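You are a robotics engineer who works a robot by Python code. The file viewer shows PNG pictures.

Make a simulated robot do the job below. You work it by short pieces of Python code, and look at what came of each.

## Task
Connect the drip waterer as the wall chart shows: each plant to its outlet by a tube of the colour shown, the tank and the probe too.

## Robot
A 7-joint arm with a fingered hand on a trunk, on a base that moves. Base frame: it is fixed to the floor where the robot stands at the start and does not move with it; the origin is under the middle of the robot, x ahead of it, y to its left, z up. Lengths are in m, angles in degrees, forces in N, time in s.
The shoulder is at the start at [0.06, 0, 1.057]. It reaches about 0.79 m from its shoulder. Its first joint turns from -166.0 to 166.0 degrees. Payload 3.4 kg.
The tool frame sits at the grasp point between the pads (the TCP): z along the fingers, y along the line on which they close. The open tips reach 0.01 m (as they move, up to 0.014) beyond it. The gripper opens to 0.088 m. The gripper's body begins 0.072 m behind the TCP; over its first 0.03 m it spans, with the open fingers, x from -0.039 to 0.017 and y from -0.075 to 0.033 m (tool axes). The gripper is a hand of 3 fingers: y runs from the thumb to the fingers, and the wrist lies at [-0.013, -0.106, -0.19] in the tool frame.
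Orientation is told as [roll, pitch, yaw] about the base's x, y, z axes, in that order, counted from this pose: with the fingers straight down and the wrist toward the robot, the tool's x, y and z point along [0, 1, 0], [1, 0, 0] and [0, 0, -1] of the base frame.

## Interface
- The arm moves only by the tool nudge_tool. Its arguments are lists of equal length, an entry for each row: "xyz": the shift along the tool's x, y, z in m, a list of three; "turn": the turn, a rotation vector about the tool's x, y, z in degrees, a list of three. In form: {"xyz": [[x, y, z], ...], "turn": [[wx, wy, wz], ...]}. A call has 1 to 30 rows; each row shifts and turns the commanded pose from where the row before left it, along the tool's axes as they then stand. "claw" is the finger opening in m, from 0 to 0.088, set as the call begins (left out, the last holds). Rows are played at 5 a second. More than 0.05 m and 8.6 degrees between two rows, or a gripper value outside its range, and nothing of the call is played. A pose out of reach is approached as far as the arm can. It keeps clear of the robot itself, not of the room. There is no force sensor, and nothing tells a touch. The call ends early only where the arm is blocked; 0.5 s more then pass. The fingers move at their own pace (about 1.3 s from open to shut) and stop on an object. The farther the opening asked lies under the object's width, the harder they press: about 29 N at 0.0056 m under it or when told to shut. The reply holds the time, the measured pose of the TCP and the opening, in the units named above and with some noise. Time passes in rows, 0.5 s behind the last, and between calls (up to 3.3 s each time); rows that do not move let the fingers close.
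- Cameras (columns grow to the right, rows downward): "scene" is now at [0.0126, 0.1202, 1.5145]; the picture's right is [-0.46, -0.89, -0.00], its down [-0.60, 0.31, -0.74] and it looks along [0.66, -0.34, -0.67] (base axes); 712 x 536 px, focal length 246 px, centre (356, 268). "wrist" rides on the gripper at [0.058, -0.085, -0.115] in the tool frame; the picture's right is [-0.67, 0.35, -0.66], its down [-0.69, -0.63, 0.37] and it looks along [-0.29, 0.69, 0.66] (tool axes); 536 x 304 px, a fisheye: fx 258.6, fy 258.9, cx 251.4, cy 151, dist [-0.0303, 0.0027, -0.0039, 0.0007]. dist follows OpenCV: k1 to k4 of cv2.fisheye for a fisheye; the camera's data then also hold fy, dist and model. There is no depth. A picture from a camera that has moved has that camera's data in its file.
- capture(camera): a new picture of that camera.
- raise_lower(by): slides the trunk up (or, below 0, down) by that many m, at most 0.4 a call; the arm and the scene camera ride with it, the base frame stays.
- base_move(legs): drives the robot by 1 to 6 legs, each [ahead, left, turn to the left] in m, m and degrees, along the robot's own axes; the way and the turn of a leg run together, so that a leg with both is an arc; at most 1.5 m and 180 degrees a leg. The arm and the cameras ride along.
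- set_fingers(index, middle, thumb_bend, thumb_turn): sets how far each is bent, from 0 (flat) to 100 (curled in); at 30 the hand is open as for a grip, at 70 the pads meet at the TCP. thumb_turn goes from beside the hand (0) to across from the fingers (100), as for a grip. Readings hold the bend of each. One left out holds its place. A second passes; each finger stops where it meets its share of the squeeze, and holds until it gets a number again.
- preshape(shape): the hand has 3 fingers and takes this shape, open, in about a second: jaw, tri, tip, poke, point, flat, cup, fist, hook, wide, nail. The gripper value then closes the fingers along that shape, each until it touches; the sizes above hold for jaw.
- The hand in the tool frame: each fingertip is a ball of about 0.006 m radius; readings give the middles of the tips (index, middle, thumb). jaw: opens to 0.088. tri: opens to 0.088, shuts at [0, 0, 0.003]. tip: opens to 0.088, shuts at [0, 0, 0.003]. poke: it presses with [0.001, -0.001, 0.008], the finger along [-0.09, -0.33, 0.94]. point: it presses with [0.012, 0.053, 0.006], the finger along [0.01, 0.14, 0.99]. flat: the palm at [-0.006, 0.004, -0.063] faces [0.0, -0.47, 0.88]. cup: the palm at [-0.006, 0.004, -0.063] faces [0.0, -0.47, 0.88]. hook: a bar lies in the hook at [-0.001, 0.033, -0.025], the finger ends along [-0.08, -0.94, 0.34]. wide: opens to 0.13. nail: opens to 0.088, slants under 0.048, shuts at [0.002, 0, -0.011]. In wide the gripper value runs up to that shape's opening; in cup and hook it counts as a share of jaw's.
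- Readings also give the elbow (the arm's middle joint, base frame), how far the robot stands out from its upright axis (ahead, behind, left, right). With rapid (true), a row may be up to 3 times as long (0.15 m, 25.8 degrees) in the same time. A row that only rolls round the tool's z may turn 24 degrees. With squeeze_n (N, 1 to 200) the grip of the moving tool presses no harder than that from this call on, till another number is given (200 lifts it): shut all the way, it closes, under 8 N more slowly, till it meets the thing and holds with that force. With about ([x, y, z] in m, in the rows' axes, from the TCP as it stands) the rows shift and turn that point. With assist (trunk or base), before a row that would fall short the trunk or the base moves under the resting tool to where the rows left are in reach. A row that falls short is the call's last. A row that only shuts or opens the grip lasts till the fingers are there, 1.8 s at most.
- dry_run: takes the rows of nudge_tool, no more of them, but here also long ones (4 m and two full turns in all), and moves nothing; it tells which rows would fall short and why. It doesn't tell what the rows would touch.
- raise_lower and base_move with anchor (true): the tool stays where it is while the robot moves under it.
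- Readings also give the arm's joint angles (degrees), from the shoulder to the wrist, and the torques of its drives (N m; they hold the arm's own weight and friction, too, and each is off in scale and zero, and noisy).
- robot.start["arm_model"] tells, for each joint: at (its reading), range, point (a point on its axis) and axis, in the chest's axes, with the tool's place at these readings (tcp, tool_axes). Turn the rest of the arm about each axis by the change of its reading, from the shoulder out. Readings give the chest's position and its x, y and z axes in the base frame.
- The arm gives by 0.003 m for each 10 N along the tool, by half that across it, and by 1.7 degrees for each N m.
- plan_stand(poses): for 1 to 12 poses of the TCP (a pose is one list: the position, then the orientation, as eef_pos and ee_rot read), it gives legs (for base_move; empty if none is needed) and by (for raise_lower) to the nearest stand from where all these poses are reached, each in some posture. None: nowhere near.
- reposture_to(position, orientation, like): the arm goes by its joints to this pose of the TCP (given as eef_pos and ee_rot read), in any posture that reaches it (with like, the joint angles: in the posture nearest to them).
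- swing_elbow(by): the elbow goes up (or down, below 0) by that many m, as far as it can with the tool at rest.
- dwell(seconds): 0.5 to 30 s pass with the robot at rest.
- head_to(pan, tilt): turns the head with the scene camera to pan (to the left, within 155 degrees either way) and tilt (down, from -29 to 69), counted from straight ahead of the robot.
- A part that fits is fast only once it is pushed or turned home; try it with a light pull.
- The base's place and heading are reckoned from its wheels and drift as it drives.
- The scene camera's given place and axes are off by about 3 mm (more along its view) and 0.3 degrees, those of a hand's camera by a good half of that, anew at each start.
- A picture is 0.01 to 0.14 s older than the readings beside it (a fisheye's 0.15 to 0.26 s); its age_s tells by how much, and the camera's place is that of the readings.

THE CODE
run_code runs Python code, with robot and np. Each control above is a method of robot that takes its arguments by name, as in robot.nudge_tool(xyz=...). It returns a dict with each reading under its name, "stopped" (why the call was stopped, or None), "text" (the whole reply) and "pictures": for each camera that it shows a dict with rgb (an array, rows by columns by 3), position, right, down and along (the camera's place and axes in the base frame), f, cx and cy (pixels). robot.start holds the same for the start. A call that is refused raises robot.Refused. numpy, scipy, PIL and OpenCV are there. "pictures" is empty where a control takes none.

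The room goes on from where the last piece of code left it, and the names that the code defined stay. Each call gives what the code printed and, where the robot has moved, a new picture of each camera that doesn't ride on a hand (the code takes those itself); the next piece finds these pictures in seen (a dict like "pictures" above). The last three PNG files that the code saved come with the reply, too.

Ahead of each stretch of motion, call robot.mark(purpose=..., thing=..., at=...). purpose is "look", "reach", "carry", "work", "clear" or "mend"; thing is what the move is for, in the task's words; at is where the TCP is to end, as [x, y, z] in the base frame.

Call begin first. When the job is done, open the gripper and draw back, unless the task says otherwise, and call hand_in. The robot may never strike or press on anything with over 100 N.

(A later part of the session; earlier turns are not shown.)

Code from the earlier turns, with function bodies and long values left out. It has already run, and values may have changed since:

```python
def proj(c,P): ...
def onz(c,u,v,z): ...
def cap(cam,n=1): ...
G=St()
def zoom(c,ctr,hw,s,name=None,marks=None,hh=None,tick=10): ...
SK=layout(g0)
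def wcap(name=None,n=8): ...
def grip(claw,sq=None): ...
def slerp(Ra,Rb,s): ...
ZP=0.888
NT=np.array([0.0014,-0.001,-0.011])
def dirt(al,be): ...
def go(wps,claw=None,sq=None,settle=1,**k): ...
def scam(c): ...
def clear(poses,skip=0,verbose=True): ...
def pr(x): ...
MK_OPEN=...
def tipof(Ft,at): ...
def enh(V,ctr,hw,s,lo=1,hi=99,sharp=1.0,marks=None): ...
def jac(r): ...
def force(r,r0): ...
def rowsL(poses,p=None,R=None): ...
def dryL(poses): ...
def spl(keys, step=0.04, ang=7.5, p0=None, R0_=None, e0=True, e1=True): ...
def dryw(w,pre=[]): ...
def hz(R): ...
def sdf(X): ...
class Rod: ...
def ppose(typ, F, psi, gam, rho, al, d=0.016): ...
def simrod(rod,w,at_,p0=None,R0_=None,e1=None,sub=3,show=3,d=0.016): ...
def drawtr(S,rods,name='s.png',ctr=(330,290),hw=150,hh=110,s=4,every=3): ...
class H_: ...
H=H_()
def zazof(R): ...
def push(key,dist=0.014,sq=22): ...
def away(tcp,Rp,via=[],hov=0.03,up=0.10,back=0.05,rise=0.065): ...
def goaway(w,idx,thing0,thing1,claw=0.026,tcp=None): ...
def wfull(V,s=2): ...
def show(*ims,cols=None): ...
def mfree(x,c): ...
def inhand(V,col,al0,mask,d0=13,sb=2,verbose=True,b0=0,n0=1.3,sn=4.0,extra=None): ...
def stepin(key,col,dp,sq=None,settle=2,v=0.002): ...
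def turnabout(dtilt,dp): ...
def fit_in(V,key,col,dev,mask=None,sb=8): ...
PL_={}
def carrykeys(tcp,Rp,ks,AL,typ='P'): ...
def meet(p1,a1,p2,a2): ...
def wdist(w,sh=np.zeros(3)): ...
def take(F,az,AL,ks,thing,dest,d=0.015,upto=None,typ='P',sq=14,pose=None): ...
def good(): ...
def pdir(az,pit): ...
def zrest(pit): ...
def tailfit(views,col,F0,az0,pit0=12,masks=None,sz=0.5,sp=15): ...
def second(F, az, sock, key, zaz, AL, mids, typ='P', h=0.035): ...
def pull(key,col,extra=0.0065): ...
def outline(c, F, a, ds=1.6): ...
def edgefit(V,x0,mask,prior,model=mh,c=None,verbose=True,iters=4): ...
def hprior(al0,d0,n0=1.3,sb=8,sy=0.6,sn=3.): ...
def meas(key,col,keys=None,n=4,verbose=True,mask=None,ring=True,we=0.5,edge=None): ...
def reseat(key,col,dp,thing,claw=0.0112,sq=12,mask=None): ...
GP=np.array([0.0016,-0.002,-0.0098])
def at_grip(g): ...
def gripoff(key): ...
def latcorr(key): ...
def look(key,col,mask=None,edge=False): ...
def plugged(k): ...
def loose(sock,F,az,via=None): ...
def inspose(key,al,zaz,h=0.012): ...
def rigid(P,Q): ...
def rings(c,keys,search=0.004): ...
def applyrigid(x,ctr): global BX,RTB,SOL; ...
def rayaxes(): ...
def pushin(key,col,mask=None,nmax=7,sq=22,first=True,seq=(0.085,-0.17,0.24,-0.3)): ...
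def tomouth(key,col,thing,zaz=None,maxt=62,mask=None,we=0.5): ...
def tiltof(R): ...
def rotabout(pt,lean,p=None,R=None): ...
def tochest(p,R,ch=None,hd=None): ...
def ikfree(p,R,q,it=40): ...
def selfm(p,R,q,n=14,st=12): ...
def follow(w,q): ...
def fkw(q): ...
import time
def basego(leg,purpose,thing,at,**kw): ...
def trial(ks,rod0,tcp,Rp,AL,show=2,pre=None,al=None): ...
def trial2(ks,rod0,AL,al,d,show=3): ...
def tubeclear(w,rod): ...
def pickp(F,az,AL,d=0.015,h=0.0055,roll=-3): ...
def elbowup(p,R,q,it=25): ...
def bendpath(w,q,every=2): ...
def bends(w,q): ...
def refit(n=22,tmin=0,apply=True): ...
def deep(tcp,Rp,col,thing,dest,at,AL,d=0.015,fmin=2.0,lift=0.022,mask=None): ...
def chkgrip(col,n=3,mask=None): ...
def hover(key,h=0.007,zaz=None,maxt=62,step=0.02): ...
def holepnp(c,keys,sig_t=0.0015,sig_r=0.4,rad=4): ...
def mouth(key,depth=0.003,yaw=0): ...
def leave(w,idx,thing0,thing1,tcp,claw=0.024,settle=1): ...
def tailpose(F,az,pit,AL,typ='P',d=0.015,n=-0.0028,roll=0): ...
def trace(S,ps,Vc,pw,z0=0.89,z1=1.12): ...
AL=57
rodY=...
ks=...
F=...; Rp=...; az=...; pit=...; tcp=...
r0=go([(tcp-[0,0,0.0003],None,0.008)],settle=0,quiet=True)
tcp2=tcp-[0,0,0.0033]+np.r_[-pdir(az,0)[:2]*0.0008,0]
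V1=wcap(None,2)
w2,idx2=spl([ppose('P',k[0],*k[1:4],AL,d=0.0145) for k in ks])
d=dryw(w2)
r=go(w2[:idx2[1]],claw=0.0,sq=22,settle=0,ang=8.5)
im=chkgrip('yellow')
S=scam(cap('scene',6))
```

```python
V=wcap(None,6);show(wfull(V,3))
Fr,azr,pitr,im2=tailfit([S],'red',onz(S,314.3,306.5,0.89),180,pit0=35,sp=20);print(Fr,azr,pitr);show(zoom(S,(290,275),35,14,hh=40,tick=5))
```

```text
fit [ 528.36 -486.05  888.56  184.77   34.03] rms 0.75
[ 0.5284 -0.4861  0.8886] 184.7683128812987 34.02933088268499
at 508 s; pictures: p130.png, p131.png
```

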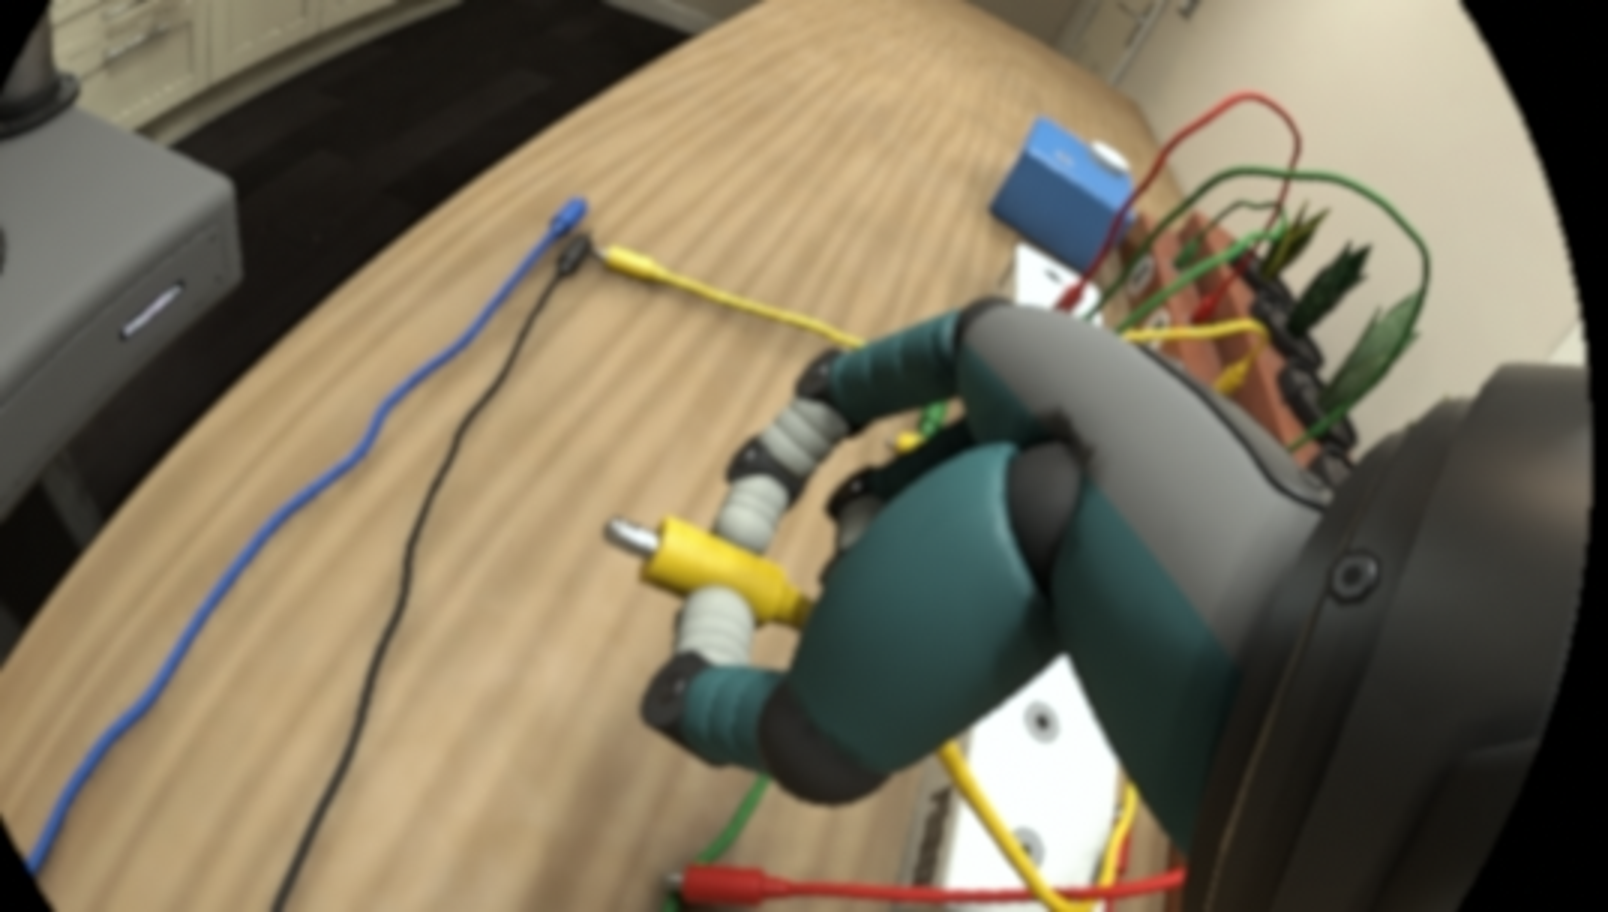

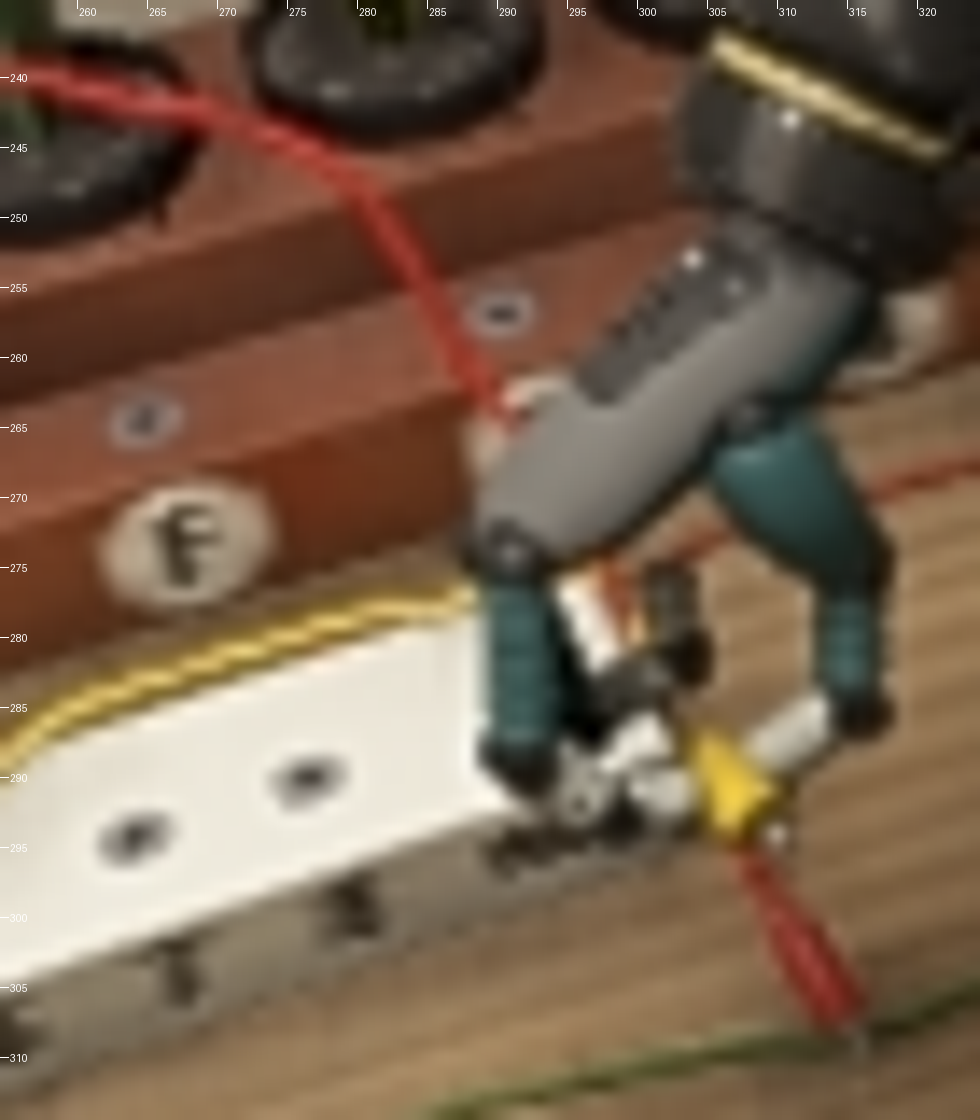

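```python
r=go(w2[idx2[1]:idx2[3]],settle=0,ang=8.5);im=chkgrip('yellow');S=scam(cap('scene',6));show(wfull(H.V),im);show(zoom(S,(290,285),80,7,hh=70,tick=10))
```

```text
t 510.8 cmd [ 0.6841 -0.5628  1.031 ] dev mm [-0.8 -1.4 -0.7] deg [ 0.1  0.2 -0.1] gap 0.0051 q [  35   70   69   34  -17   66 -116] elb [ 0.26 -0.57  1.14] tq [0.46, -13.71, 4.35, -2.83, 0.6, -0.3, 0.01] chest z 1.0586
al 80.7 be 0.8 d 16.1 n 2.6 gap 0.0051
at 511 s; pictures: scene, p132.png, p133.png
```

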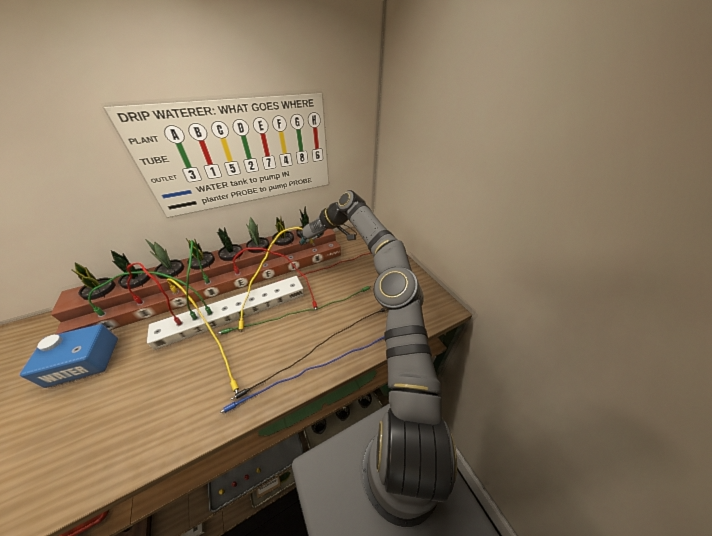

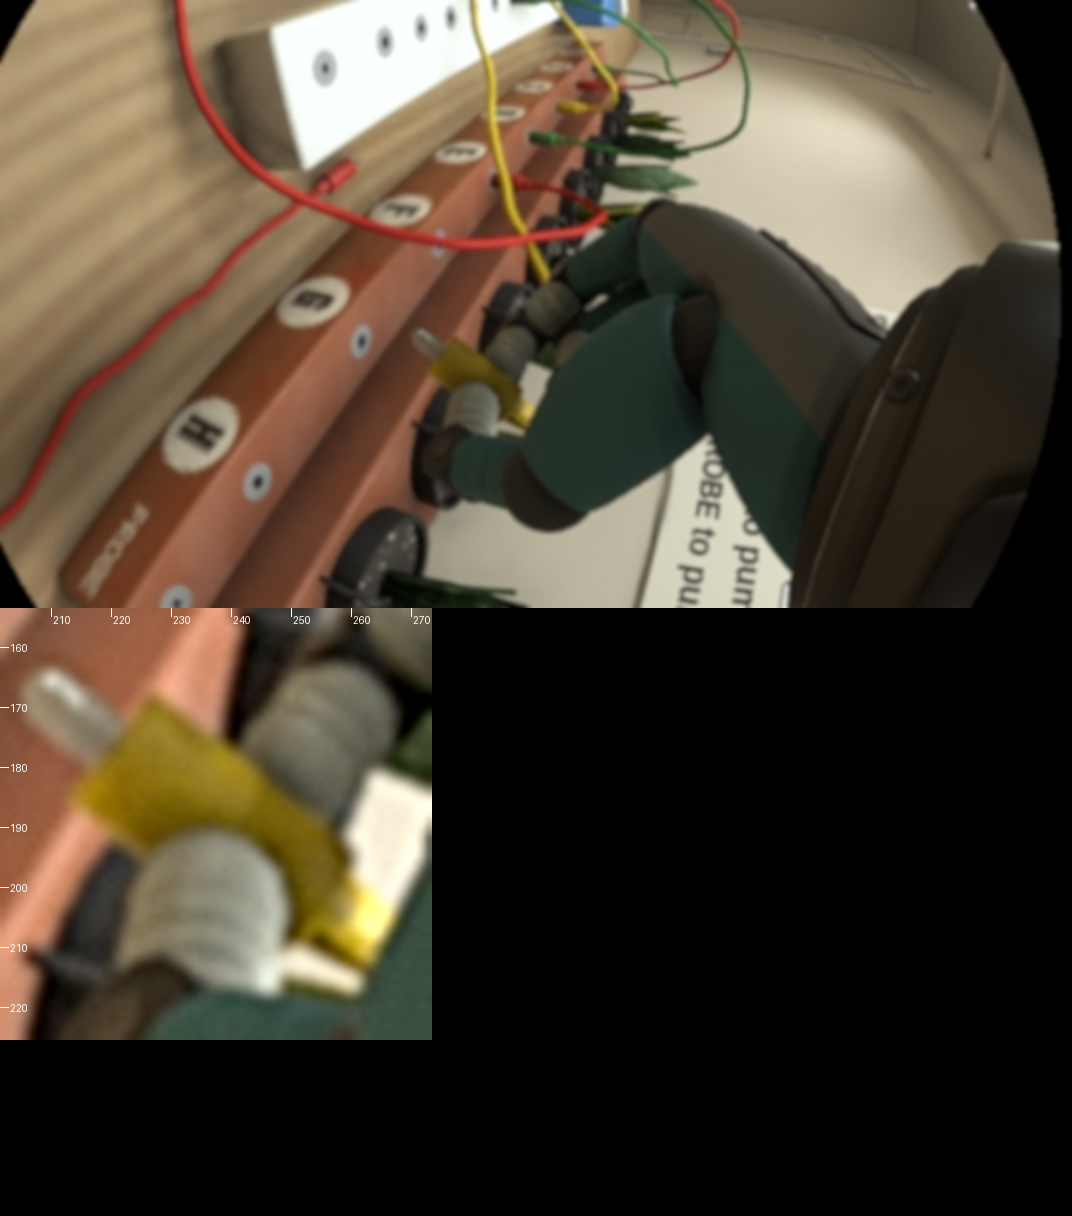

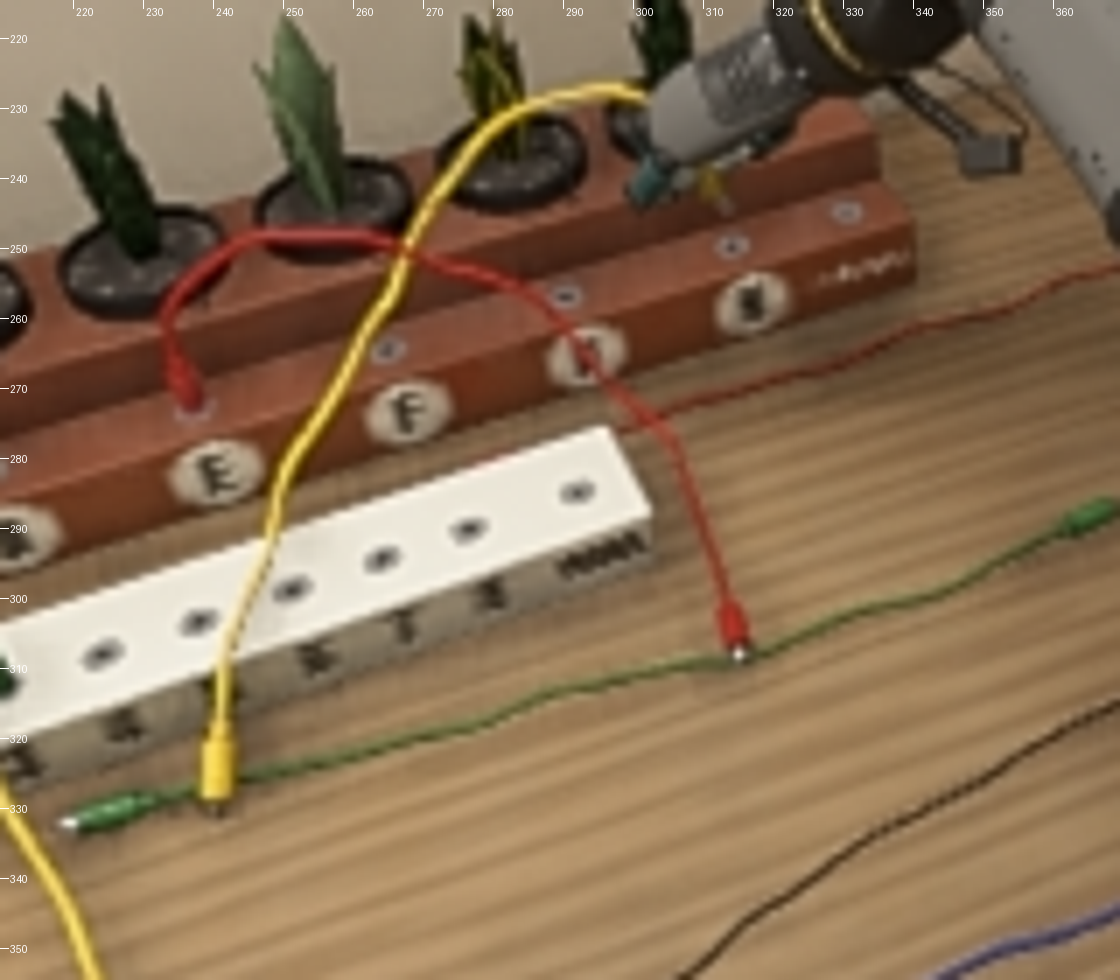

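```python
Fq=np.array([0.458,-0.515,ZP]);azq=162;AL=60
tcp,Rp=pickp(Fq,azq,AL,d=0.015,h=0.0022,roll=-4)
keys=[ppose('P',(0.56,-0.545,1.0),168,38,-10,66,d=0.016),(tcp+[0.005,0,0.04],Rp),(tcp+[0,0,0.009],Rp,2)]
w,idx=spl(keys);d=dryw(w+[(tcp,Rp)]);clear(w[:-1]);print(wdist(w).round(2))
if not d.get('would fall short'):
    robot.mark(purpose='mend',thing='yellow tube (plug crept in the pinch), seat it deeper on the table',at=tcp.tolist())
    r0=go(w,settle=0,ang=8.5);im=chkgrip('yellow');show(wfull(H.V),im)
```

```text
15 rows (every 1): every row is in reach

clearance mm (row, ball): {'table': (13, 12, 3)}
[0.55 0.54 0.53 0.52 0.52 0.52 0.52 0.53 0.53 0.53 0.53 0.53 0.53 0.53]
t 514.7 cmd [ 0.4683 -0.518   0.8829] dev mm [-2.  -0.2  0.2] deg [-0.   0.2 -0.2] gap 0.0061 q [ 43  70  54  61 -14  89 -69] elb [ 0.24 -0.6   1.13] tq [0.03, -11.65, 4.93, -3.0, 0.49, 0.09, 0.02] chest z 1.0553
al 72.8 be -1.7 d 15.1 n 1.8 gap 0.0061
at 515 s; pictures: scene, p134.png
```

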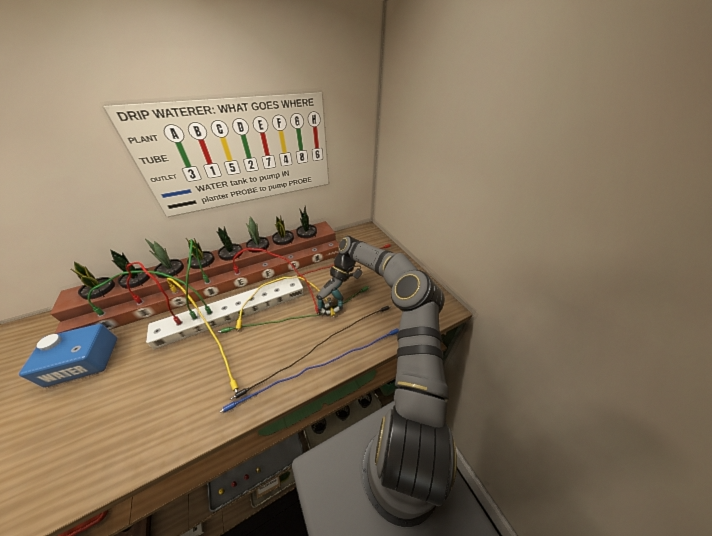

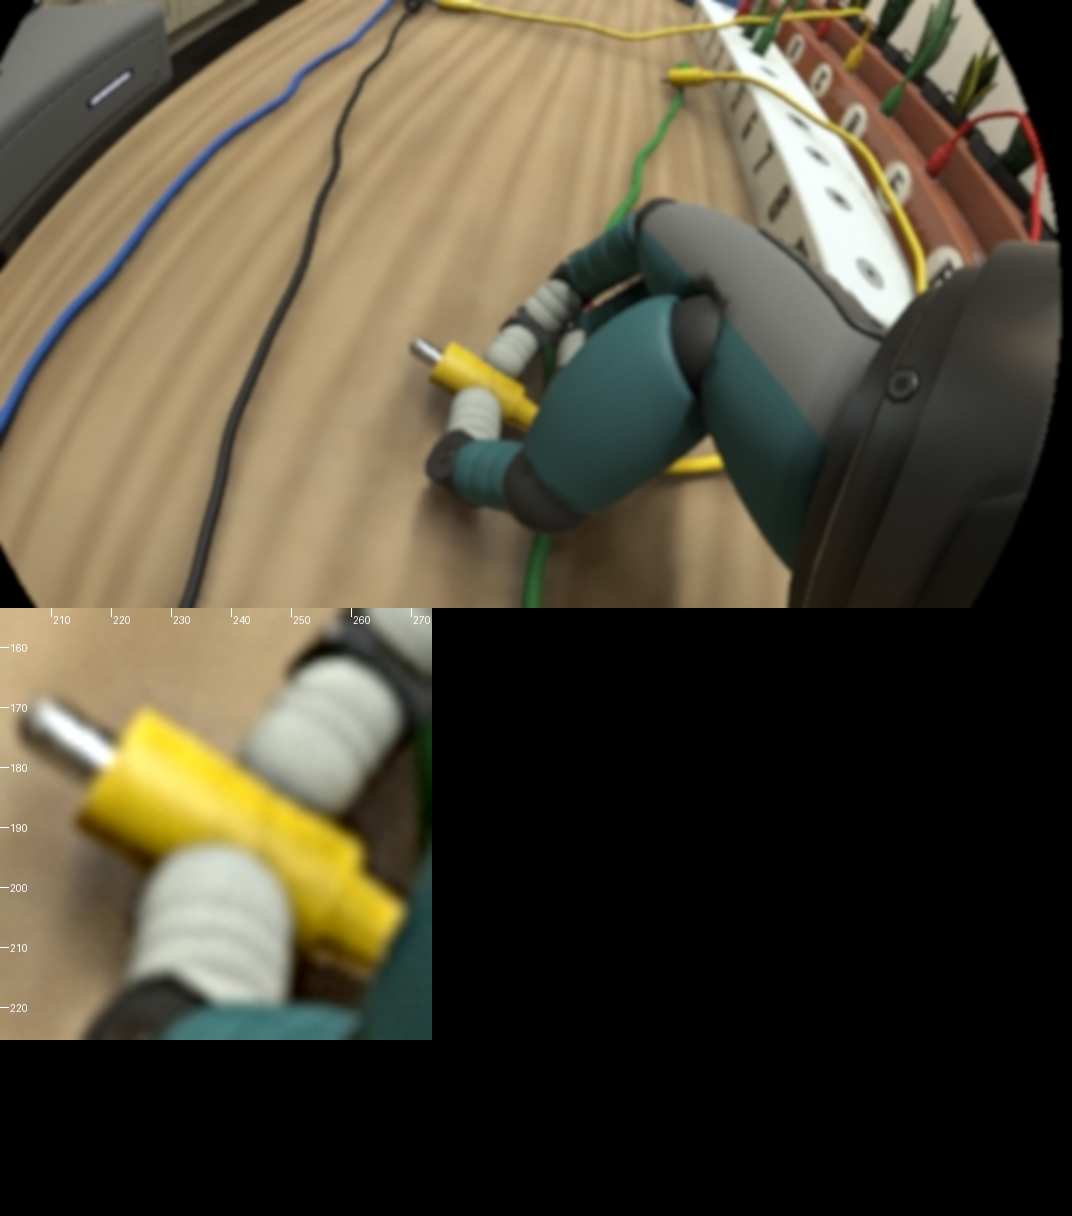

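```python
go([(tcp+[0,0,0.005],None)],settle=0,quiet=True)
r=go([(tcp,None,0.0025),(tcp,None)],claw=0.017,sq=8,settle=0,quiet=True);Fz=force(r,r0)[0];print(Fz.round(1),(np.array(r['eef_pos'])-G.p)*1e3)
if Fz[2]<5:
    r=go([(tcp-[0,0,0.0015],None)],settle=0,quiet=True);print(force(r,r0)[0].round(1),(np.array(r['eef_pos'])-G.p)*1e3)
V1=wcap(None,2);grip(0.0,8);V2=wcap(None,2)
robot.mark(purpose='carry',thing='yellow tube to plant F',at=(SK['F']+[0,0,0.05]).tolist())
r=go([(G.p,None),(G.p+[0,0,0.018],None,0.006)],settle=0);H.al,H.d,H.n0=58,14.5,-1.5;show(enh(V1,(238,190),36,6),enh(V2,(238,190),36,6),chkgrip('yellow'))
```

```text
[-0.4 -1.1  3.5] [ 0.324  -0.26    1.7711]
[ 0.1 -0.9  7.4] [ 0.324  -0.46    3.6711]
t 518.9 gap 0.0103 tips [[0.0033, 0.0079, -0.0127], [-0.006, -0.0027, -0.0461], [0.0027, -0.0121, -0.0118]] bend [75.0, 98.0, 50.0, 100.0] dev [-0.7  0.4  3. ] tq [0.87, -10.04, 2.17, -2.29, -1.02, -0.36, -0.08]
t 520.4 cmd [ 0.4683 -0.518   0.8904] dev mm [-0.6 -0.5 -0.1] deg [ 0.1  0.1 -0.3] gap 0.0084 q [ 43  69  54  61 -13  90 -69] elb [ 0.24 -0.6   1.13] tq [-0.37, -12.38, 4.96, -3.7, 0.72, 0.18, 0.06] chest z 1.0568
al 62.3 be -1.3 d 13.2 n -1.5 gap 0.0084
at 520 s; pictures: scene, p135.png
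```

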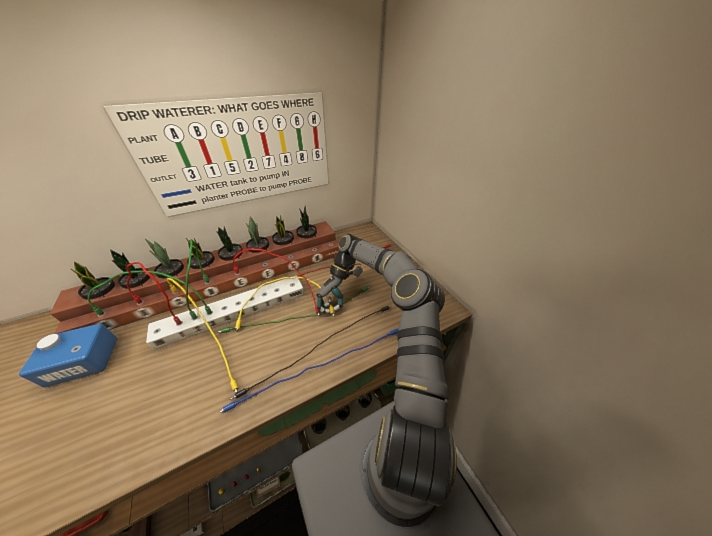

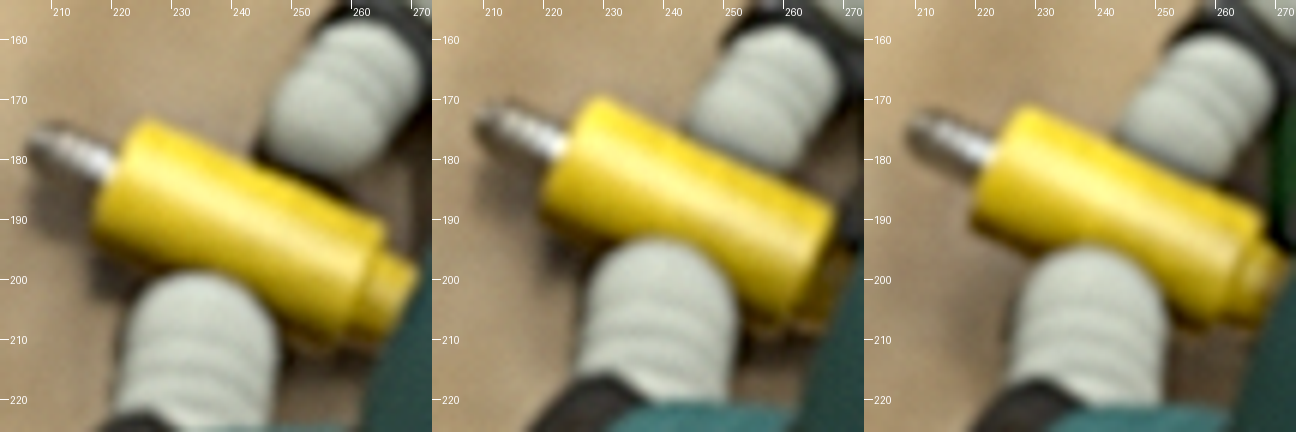

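```python
Fh=G.p+G.R@H.Ft;ah=G.R@H.at
Fn,azn,pitn,_=tailfit([scam(cap('scene',6))],'yellow',onz(S,237.3,328.5,0.89),150,pit0=25);PL_['Yn']=(Fn,azn)
rodY=Rod([Fh,Fh-ah*0.03,(0.56,-0.525,0.90),(0.635,-0.495,0.92),(0.675,-0.42,0.93),(0.66,-0.335,0.93),(0.615,-0.285,0.922),Fn],L=0.48,Lg=0.14,mu=1.0);print(rodY.len0)
for i in range(4):rodY.step((Fh,ah),(Fn,pdir(azn,pitn)))
for ks in([((0.49,-0.53,0.965),166,2,-8),((0.575,-0.555,1.01),172,20,-32),((0.665,-0.55,1.015),178,55,-30),((0.735,-0.48,0.995),180,82,-22),(SK['F']+[-0.003,-0.004,.038],180,90,-20)],
          [((0.49,-0.53,0.965),166,-5,-10),((0.575,-0.555,1.01),175,8,-45),((0.665,-0.55,1.015),190,45,-48),((0.735,-0.48,0.995),190,80,-36),(SK['F']+[-0.003,-0.004,.038],190,90,-32)]):
    w2,idx2,rod=trial2(ks,rodY,61,62,0.0135,show=2);d=dryw(w2);clear(w2[3:]);print(zazof(w2[-1][1]))
```

```text
fit [ 580.64 -259.17  887.65  144.84   26.24] rms 1.03
0.4866284994564201
1 [ 0.49 -0.53  0.95] wd 0.55 J6 102 tail [ 0.591 -0.238  0.912] 122 -10 My 5 |M| 5
3 [ 0.53 -0.54  0.98] wd 0.58 J6 116 tail [ 0.591 -0.237  0.915] 121 -8 My 6 |M| 8
5 [ 0.57 -0.56  1.  ] wd 0.60 J6 110 tail [ 0.586 -0.24   0.915] 127 -8 My 5 |M| 12
7 [ 0.61 -0.56  1.01] wd 0.60 J6 100 tail [ 0.581 -0.247  0.905] 134 -16 My 4 |M| 14
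9 [ 0.65 -0.56  1.02] wd 0.58 J6 87 tail [ 0.58  -0.256  0.892] 141 -28 My 2 |M| 16
11 [ 0.68 -0.55  1.02] wd 0.56 J6 80 tail [ 0.581 -0.26   0.888] 144 -31 My -0 |M| 17
13 [ 0.72 -0.52  1.01] wd 0.54 J6 71 tail [ 0.58  -0.261  0.888] 149 -31 My -1 |M| 15
15 [ 0.75 -0.47  1.  ] wd 0.53 J6 60 tail [ 0.578 -0.261  0.887] 175 -32 My -2 |M| 13
17 [ 0.77 -0.42  0.98] wd 0.53 J6 50 tail [ 0.577 -0.261  0.887] 202 -31 My -2 |M| 12
end [ 0.576 -0.26   0.887] 205 -31
18 rows (every 1): would fall short: row 4, 5, 6, 7 (row 4: joint 6 at its end (1 is at the shoulder); short by 0.017 m and 4.0 degrees; another posture of the arm reaches the last pose; with assist the robot looks for a place from which the rows are in reach)

clearance mm (row, ball): {}
-20.000000000000007
1 [ 0.49 -0.53  0.95] wd 0.57 J6 113 tail [ 0.592 -0.238  0.911] 122 -11 My 3 |M| 4
3 [ 0.52 -0.54  0.98] wd 0.60 J6 123 tail [ 0.592 -0.237  0.914] 121 -9 My 4 |M| 6
5 [ 0.55 -0.55  0.99] wd 0.62 J6 121 tail [ 0.591 -0.236  0.915] 121 -8 My 3 |M| 8
7 [ 0.58 -0.56  1.  ] wd 0.63 J6 116 tail [ 0.586 -0.24   0.915] 127 -7 My 2 |M| 10
9 [ 0.62 -0.56  1.01] wd 0.63 J6 107 tail [ 0.577 -0.248  0.912] 137 -10 My 2 |M| 13
11 [ 0.65 -0.56  1.02] wd 0.61 J6 93 tail [ 0.575 -0.257  0.899] 145 -21 My 1 |M| 14
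13 [ 0.68 -0.55  1.02] wd 0.58 J6 78 tail [ 0.576 -0.265  0.888] 151 -31 My -1 |M| 15
15 [ 0.71 -0.53  1.01] wd 0.56 J6 72 tail [ 0.575 -0.267  0.888] 154 -31 My -2 |M| 14
17 [ 0.74 -0.5   1.01] wd 0.53 J6 63 tail [ 0.575 -0.268  0.888] 168 -31 My -2 |M| 14
19 [ 0.76 -0.44  0.99] wd 0.52 J6 51 tail [ 0.574 -0.267  0.887] 195 -31 My -3 |M| 12
20 [ 0.77 -0.42  0.98] wd 0.52 J6 48 tail [ 0.574 -0.267  0.887] 204 -31 My -3 |M| 12
end [ 0.573 -0.266  0.887] 207 -31
21 rows (every 1): would fall short: row 3, 4, 5, 6, 7, 8 (row 3: joint 6 at its end (1 is at the shoulder); short by 0.023 m and 5.0 degrees; another posture of the arm reaches the last pose; with assist the robot looks for a place from which the rows are in reach)

clearance mm (row, ball): {}
-21.99999999999999
at 520 s; pictures: scene
```

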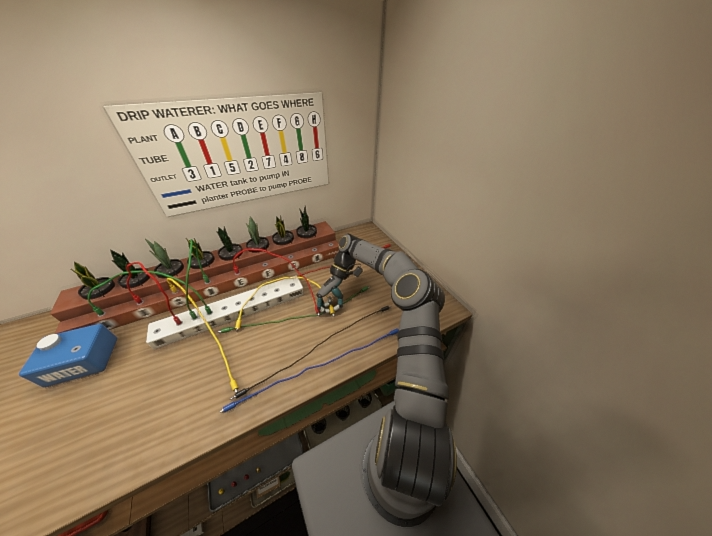

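```python
def evalks(ks,rod0,AL,al,d,e1=None,p0=None,R0_=None,q0_=None):
    keys=[ppose('P',k[0],*k[1:4],k[4] if len(k)>4 else AL,d=d) for k in ks];w2,idx2=spl(keys,p0=p0,R0_=R0_);rod=rod0.copy();at_=dirt(al,0);Ft_=GP+at_*d;p,R=(G.p,G.R) if p0 is None else (p0,R0_);M=[]
    for x in w2:
        for k in (1,2):
            pp=p+(x[0]-p)*k/2;RR=slerp(R,x[1],k/2);rod.step((pp+RR@Ft_,RR@at_),e1,it=9)
        p,R=x[0],x[1];M.append(R.T@rod.moment())
    return w2,np.array(M),wdist(w2),follow(w2,G.r['joint angles'] if q0_ is None else q0_),rod
P=[(0.49,-0.53,0.96),(0.57,-0.55,1.005),(0.665,-0.545,1.015),(0.735,-0.48,0.995)]
def mk(x):return [(P[i],*x[3*i:3*i+3]) for i in range(3)]+[(P[3],180,82,-24),(SK['F']+[-0.003,-0.004,.038],180,90,-22)]
def cost(x):
    w2,M,wd,Q,rod=evalks(mk(x),rodY,61,62,0.0135);return M[:,1].max()+0.15*np.linalg.norm(M,axis=1).max()+400*max(0,wd.max()-0.565)+0.5*max(0,np.abs(Q[:,5]).max()-106)+0.08*len(w2)
rg=np.random.default_rng(0);x=np.array([164,12,-12,172,38,-34,178,62,-34.]);c=cost(x);t0=time.time()
while time.time()-t0<45:
    y=x+rg.normal(size=9)*6*(rg.random(9)<0.5);cy=cost(y)
    if cy<c:x,c=y,cy
print(x.round(0),c);ks=mk(x.round(0));w2,idx2,rod=trial2(ks,rodY,61,62,0.0135,show=2);d=dryw(w2);clear(w2[3:])
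```

```text
[139.  12. -55. 169.  35. -65. 172.  63. -42.] 2.3884406107611773
1 [ 0.47 -0.52  0.9 ] wd 0.52 J6 85 tail [ 0.592 -0.238  0.909] 121 -13 My -2 |M| 7
3 [ 0.47 -0.53  0.91] wd 0.51 J6 82 tail [ 0.594 -0.236  0.911] 118 -11 My -3 |M| 10
5 [ 0.48 -0.53  0.93] wd 0.52 J6 85 tail [ 0.596 -0.234  0.913] 116 -9 My -4 |M| 12
7 [ 0.49 -0.54  0.94] wd 0.54 J6 92 tail [ 0.598 -0.233  0.914] 114 -8 My -5 |M| 14
9 [ 0.5  -0.55  0.96] wd 0.55 J6 100 tail [ 0.598 -0.233  0.915] 113 -8 My -5 |M| 14
11 [ 0.53 -0.55  0.99] wd 0.56 J6 97 tail [ 0.593 -0.236  0.913] 118 -9 My -4 |M| 14
13 [ 0.57 -0.56  1.  ] wd 0.55 J6 86 tail [ 0.584 -0.245  0.902] 129 -19 My -4 |M| 14
15 [ 0.61 -0.56  1.01] wd 0.54 J6 72 tail [ 0.58  -0.254  0.892] 138 -28 My -4 |M| 14
17 [ 0.65 -0.56  1.02] wd 0.53 J6 55 tail [ 0.581 -0.258  0.888] 141 -31 My -5 |M| 16
19 [ 0.69 -0.55  1.02] wd 0.52 J6 39 tail [ 0.581 -0.259  0.888] 143 -31 My -6 |M| 17
21 [ 0.72 -0.52  1.01] wd 0.52 J6 29 tail [ 0.58  -0.259  0.888] 151 -31 My -4 |M| 15
23 [ 0.75 -0.48  1.  ] wd 0.53 J6 21 tail [ 0.578 -0.26   0.887] 173 -32 My -3 |M| 13
25 [ 0.77 -0.42  0.98] wd 0.52 J6 7 tail [ 0.577 -0.259  0.887] 201 -31 My -3 |M| 12
end [ 0.576 -0.258  0.887] 204 -31
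26 rows (every 1): every row is in reach

clearance mm (row, ball): {'table': (19, 0, 2)}
at 520 s; pictures: scene
```

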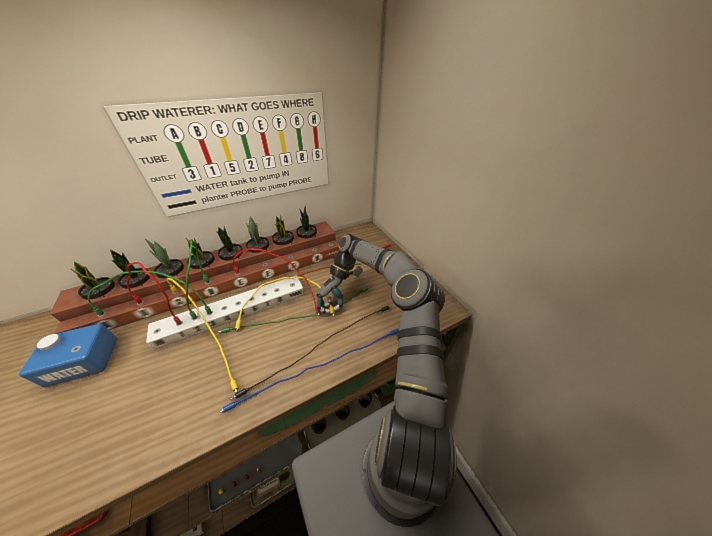

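```python
ks=mk([152,12,-30,168,35,-55,174,62,-38]);w2,idx2,rod=trial2(ks,rodY,61,62,0.0135,show=3);d=dryw(w2)
if not d.get('would fall short'):
    r=go(w2[:idx2[2]],claw=0.0,sq=22,settle=0,ang=8.5);im=chkgrip('yellow');show(wfull(H.V),im)
```

```text
2 [ 0.48 -0.53  0.93] wd 0.52 J6 83 tail [ 0.593 -0.236  0.913] 120 -10 My 1 |M| 8
5 [ 0.52 -0.54  0.97] wd 0.53 J6 85 tail [ 0.594 -0.235  0.915] 118 -8 My 2 |M| 12
8 [ 0.57 -0.56  1.  ] wd 0.55 J6 81 tail [ 0.586 -0.244  0.902] 128 -19 My -2 |M| 14
11 [ 0.64 -0.56  1.02] wd 0.54 J6 60 tail [ 0.583 -0.256  0.888] 139 -32 My -3 |M| 16
14 [ 0.7  -0.54  1.02] wd 0.53 J6 38 tail [ 0.582 -0.257  0.888] 143 -31 My -4 |M| 16
17 [ 0.75 -0.48  1.  ] wd 0.53 J6 21 tail [ 0.579 -0.258  0.887] 170 -33 My -3 |M| 13
19 [ 0.77 -0.42  0.98] wd 0.52 J6 7 tail [ 0.578 -0.258  0.887] 201 -31 My -3 |M| 12
end [ 0.577 -0.257  0.887] 204 -31
20 rows (every 1): every row is in reach

t 523.9 cmd [ 0.677  -0.5504  1.0199] dev mm [-0.1 -0.1  0.5] deg [-0.  -0.1 -0.2] gap 0.008 q [ 28  50  49  59 -42  45 -59] elb [ 0.24 -0.53  1.21] tq [0.48, -11.75, 4.01, -5.07, 0.02, -0.41, 0.01] chest z 1.0589
al 61.9 be -1.0 d 12.9 n -1.8 gap 0.008
at 524 s; pictures: scene, p136.png
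```

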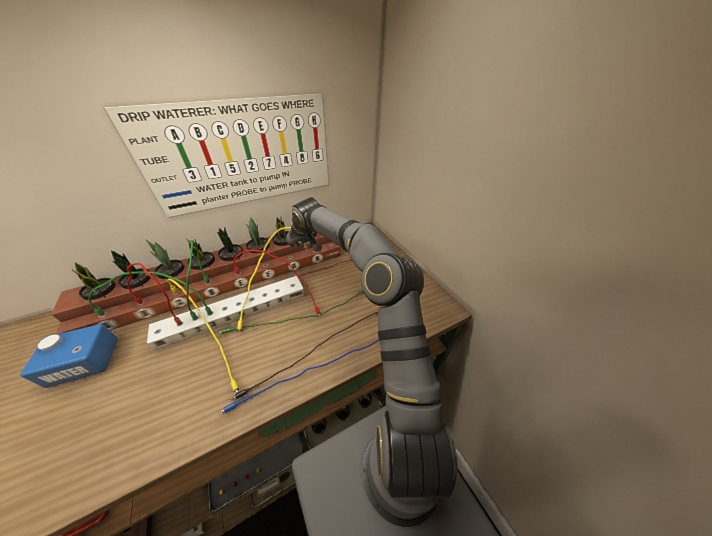

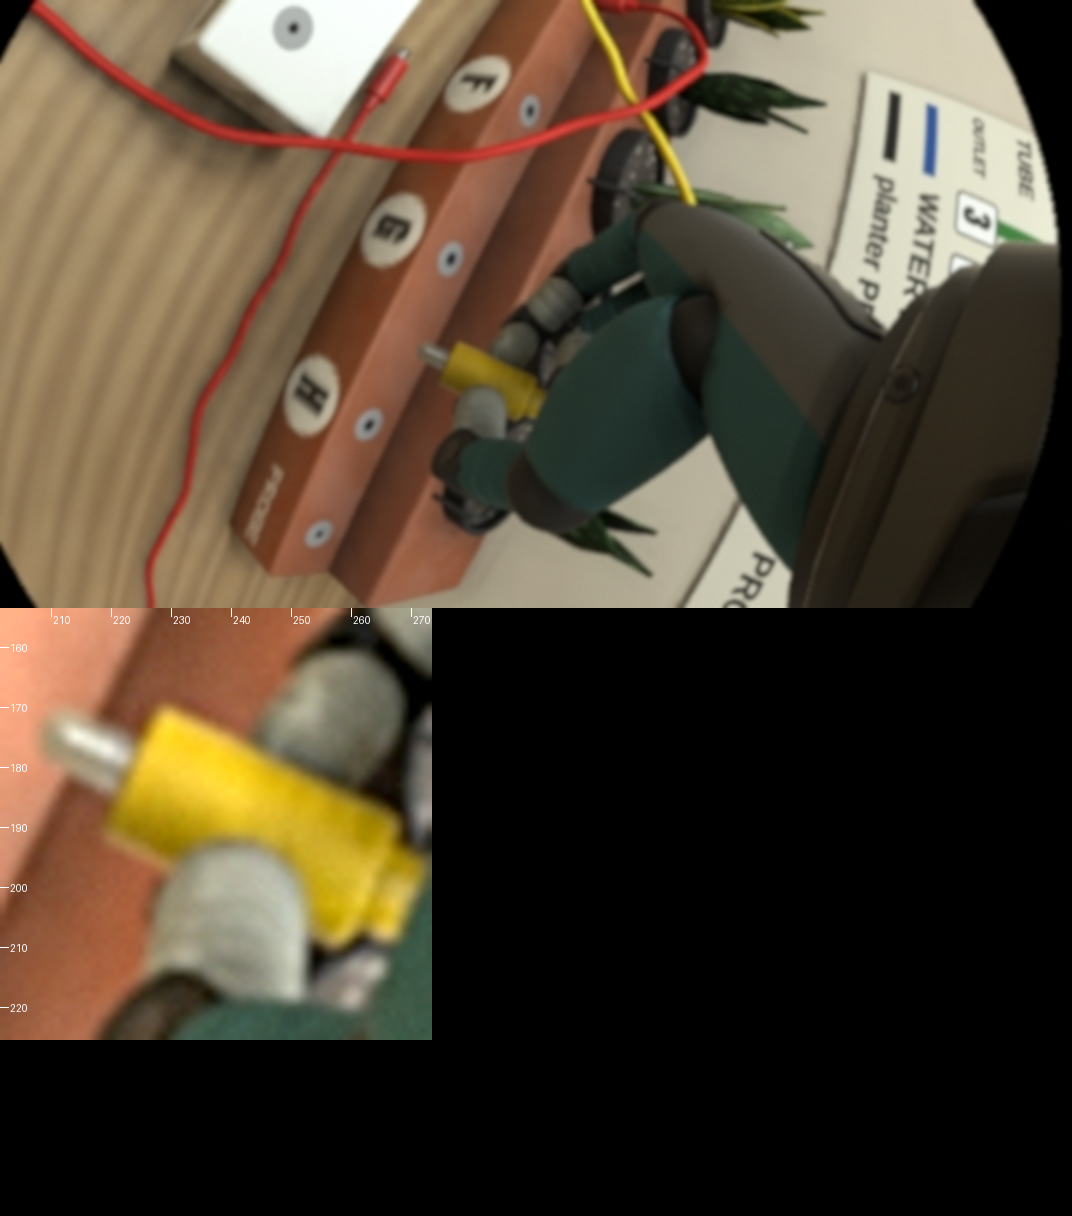

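```python
r=go(w2[idx2[2]:],settle=2,ang=8.5)
H.devp=None;H.ims=[];meas('F','yellow',n=6);S=scam(cap('scene',6));show(wfull(H.V),*H.ims);show(zoom(S,(280,285),80,7,hh=70,tick=10))
```

```text
t 526.0 cmd [ 0.7689 -0.4233  0.9794] dev mm [-0.4  0.1  0.4] deg [-0.1 -0.1  0. ] gap 0.0064 q [ 23  66  55  62 -44   7 -79] elb [ 0.28 -0.53  1.15] tq [-0.62, -12.29, 5.34, -4.07, -0.04, -0.59, 0.01] chest z 1.0589
pnp [] dev mm/deg [0. 0. 0. 0. 0. 0.] rms px None
pnp ['F'] dev mm/deg [ 0.63 -0.53  1.78 -0.03 -0.04 -0.  ] rms px 0.01
al 55.4 be -4.7 d 13.1 n -1.5 edge al 60 be -7 dr -1.6 dev [ 0.4 -0.5  1.8] tip-socket [-4.7 -6.3 29.6] pin [ 0.01 -0.11 -0.99]
at 526 s; pictures: scene, p137.png, p138.png
```

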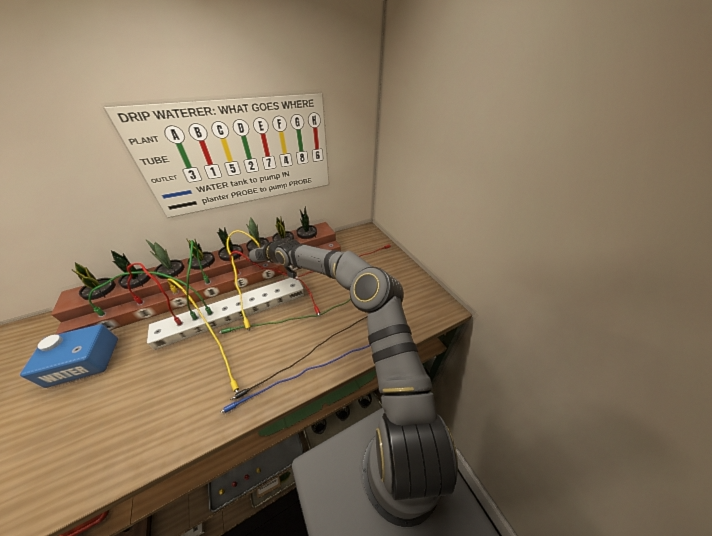

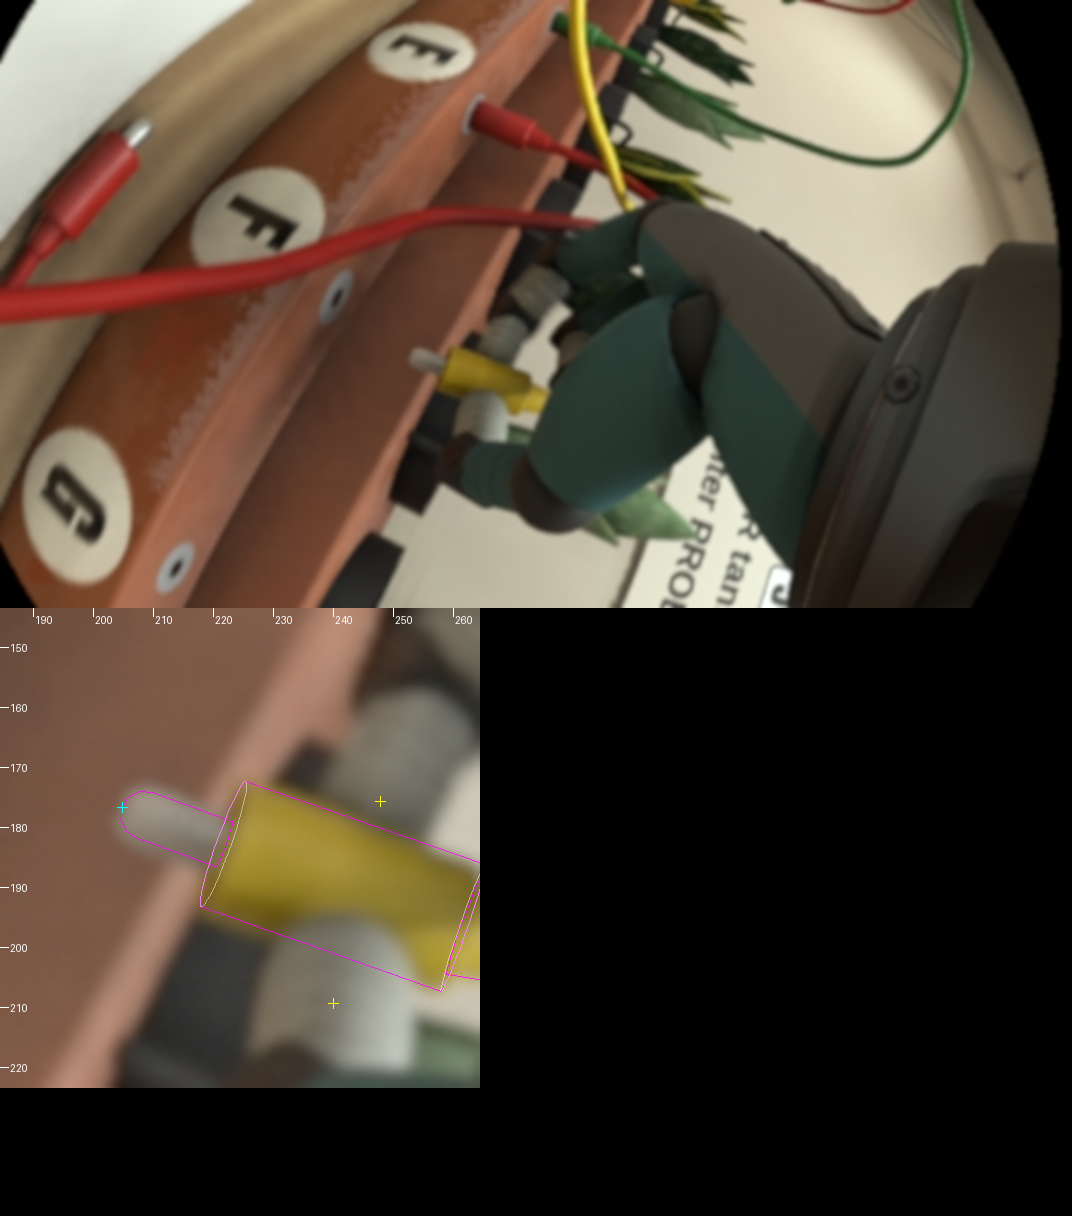

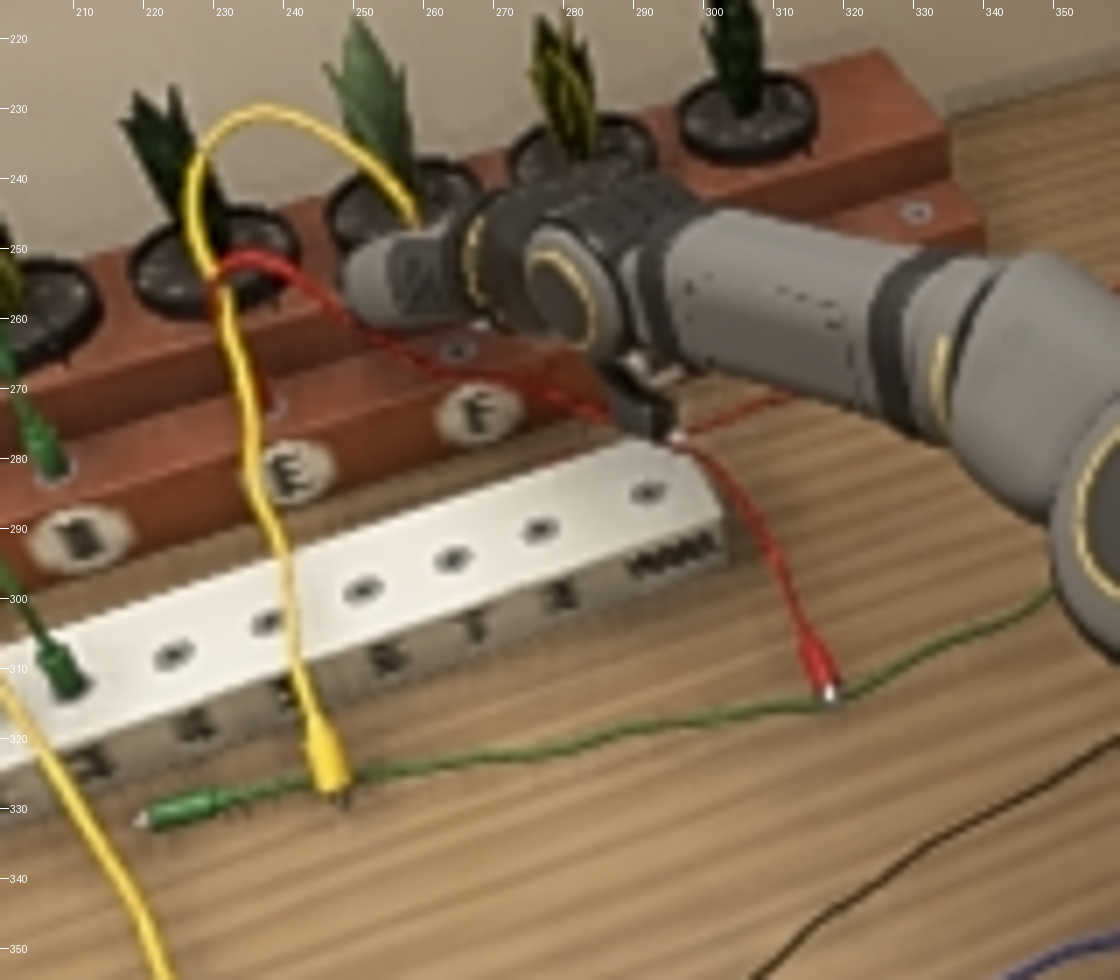

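```python
def refine(key,keys):
    c=holepnp(H.c,keys);H.c=c;H.e=c['tp']+c['tR']@tipof(H.Ft,H.at)-SK[key];H.dev=c['tp']-G.p;H.devp=H.dev.copy();H.pin=c['tR']@H.at;print('e',(H.e*1e3).round(1),'dev',(H.dev*1e3).round(1))
refine('F',['F','G'])
hover('F',maxt=59,h=0.008);meas('F','yellow',n=6);show(H.ims[-1],enh(H.V,proj(H.V,H.V['tp']+H.V['tR']@H.Ft),30,9),wfull(H.V,1))
```

```text
holes [('F', [168.0, 148.9]), ('G', [87.8, 283.5])] [-0.69  0.51 -0.28 -0.09  0.05  0.03]
e [-5.4 -5.8 29.4] dev [-0.3  0.   1.5]
clearance mm (row, ball): {'pump': (17, 0, 16), 'step': (19, 0, 3), 'upper': (7, 0, 2)}
t 527.4 cmd [ 0.7745 -0.4205  0.9578] dev mm [-1.5 -0.1  0.4] deg [ 0.  -0.1 -0. ] gap 0.0064 q [ 21  68  52  60 -41   3 -74] elb [ 0.29 -0.53  1.13] tq [-0.48, -12.77, 4.9, -3.85, 0.1, -0.58, 0.06] chest z 1.0589
pnp [] dev mm/deg [0. 0. 0. 0. 0. 0.] rms px None
pnp [] dev mm/deg [0. 0. 0. 0. 0. 0.] rms px None
al 53.2 be 0.2 d 12.8 n -0.5 edge al 62 be -6 dr -4.3 dev [-0.3  0.   1.5] tip-socket [1.2 0.5 8.2] pin [ 0.02  0.04 -1.  ]
at 527 s; pictures: scene, p139.png
```

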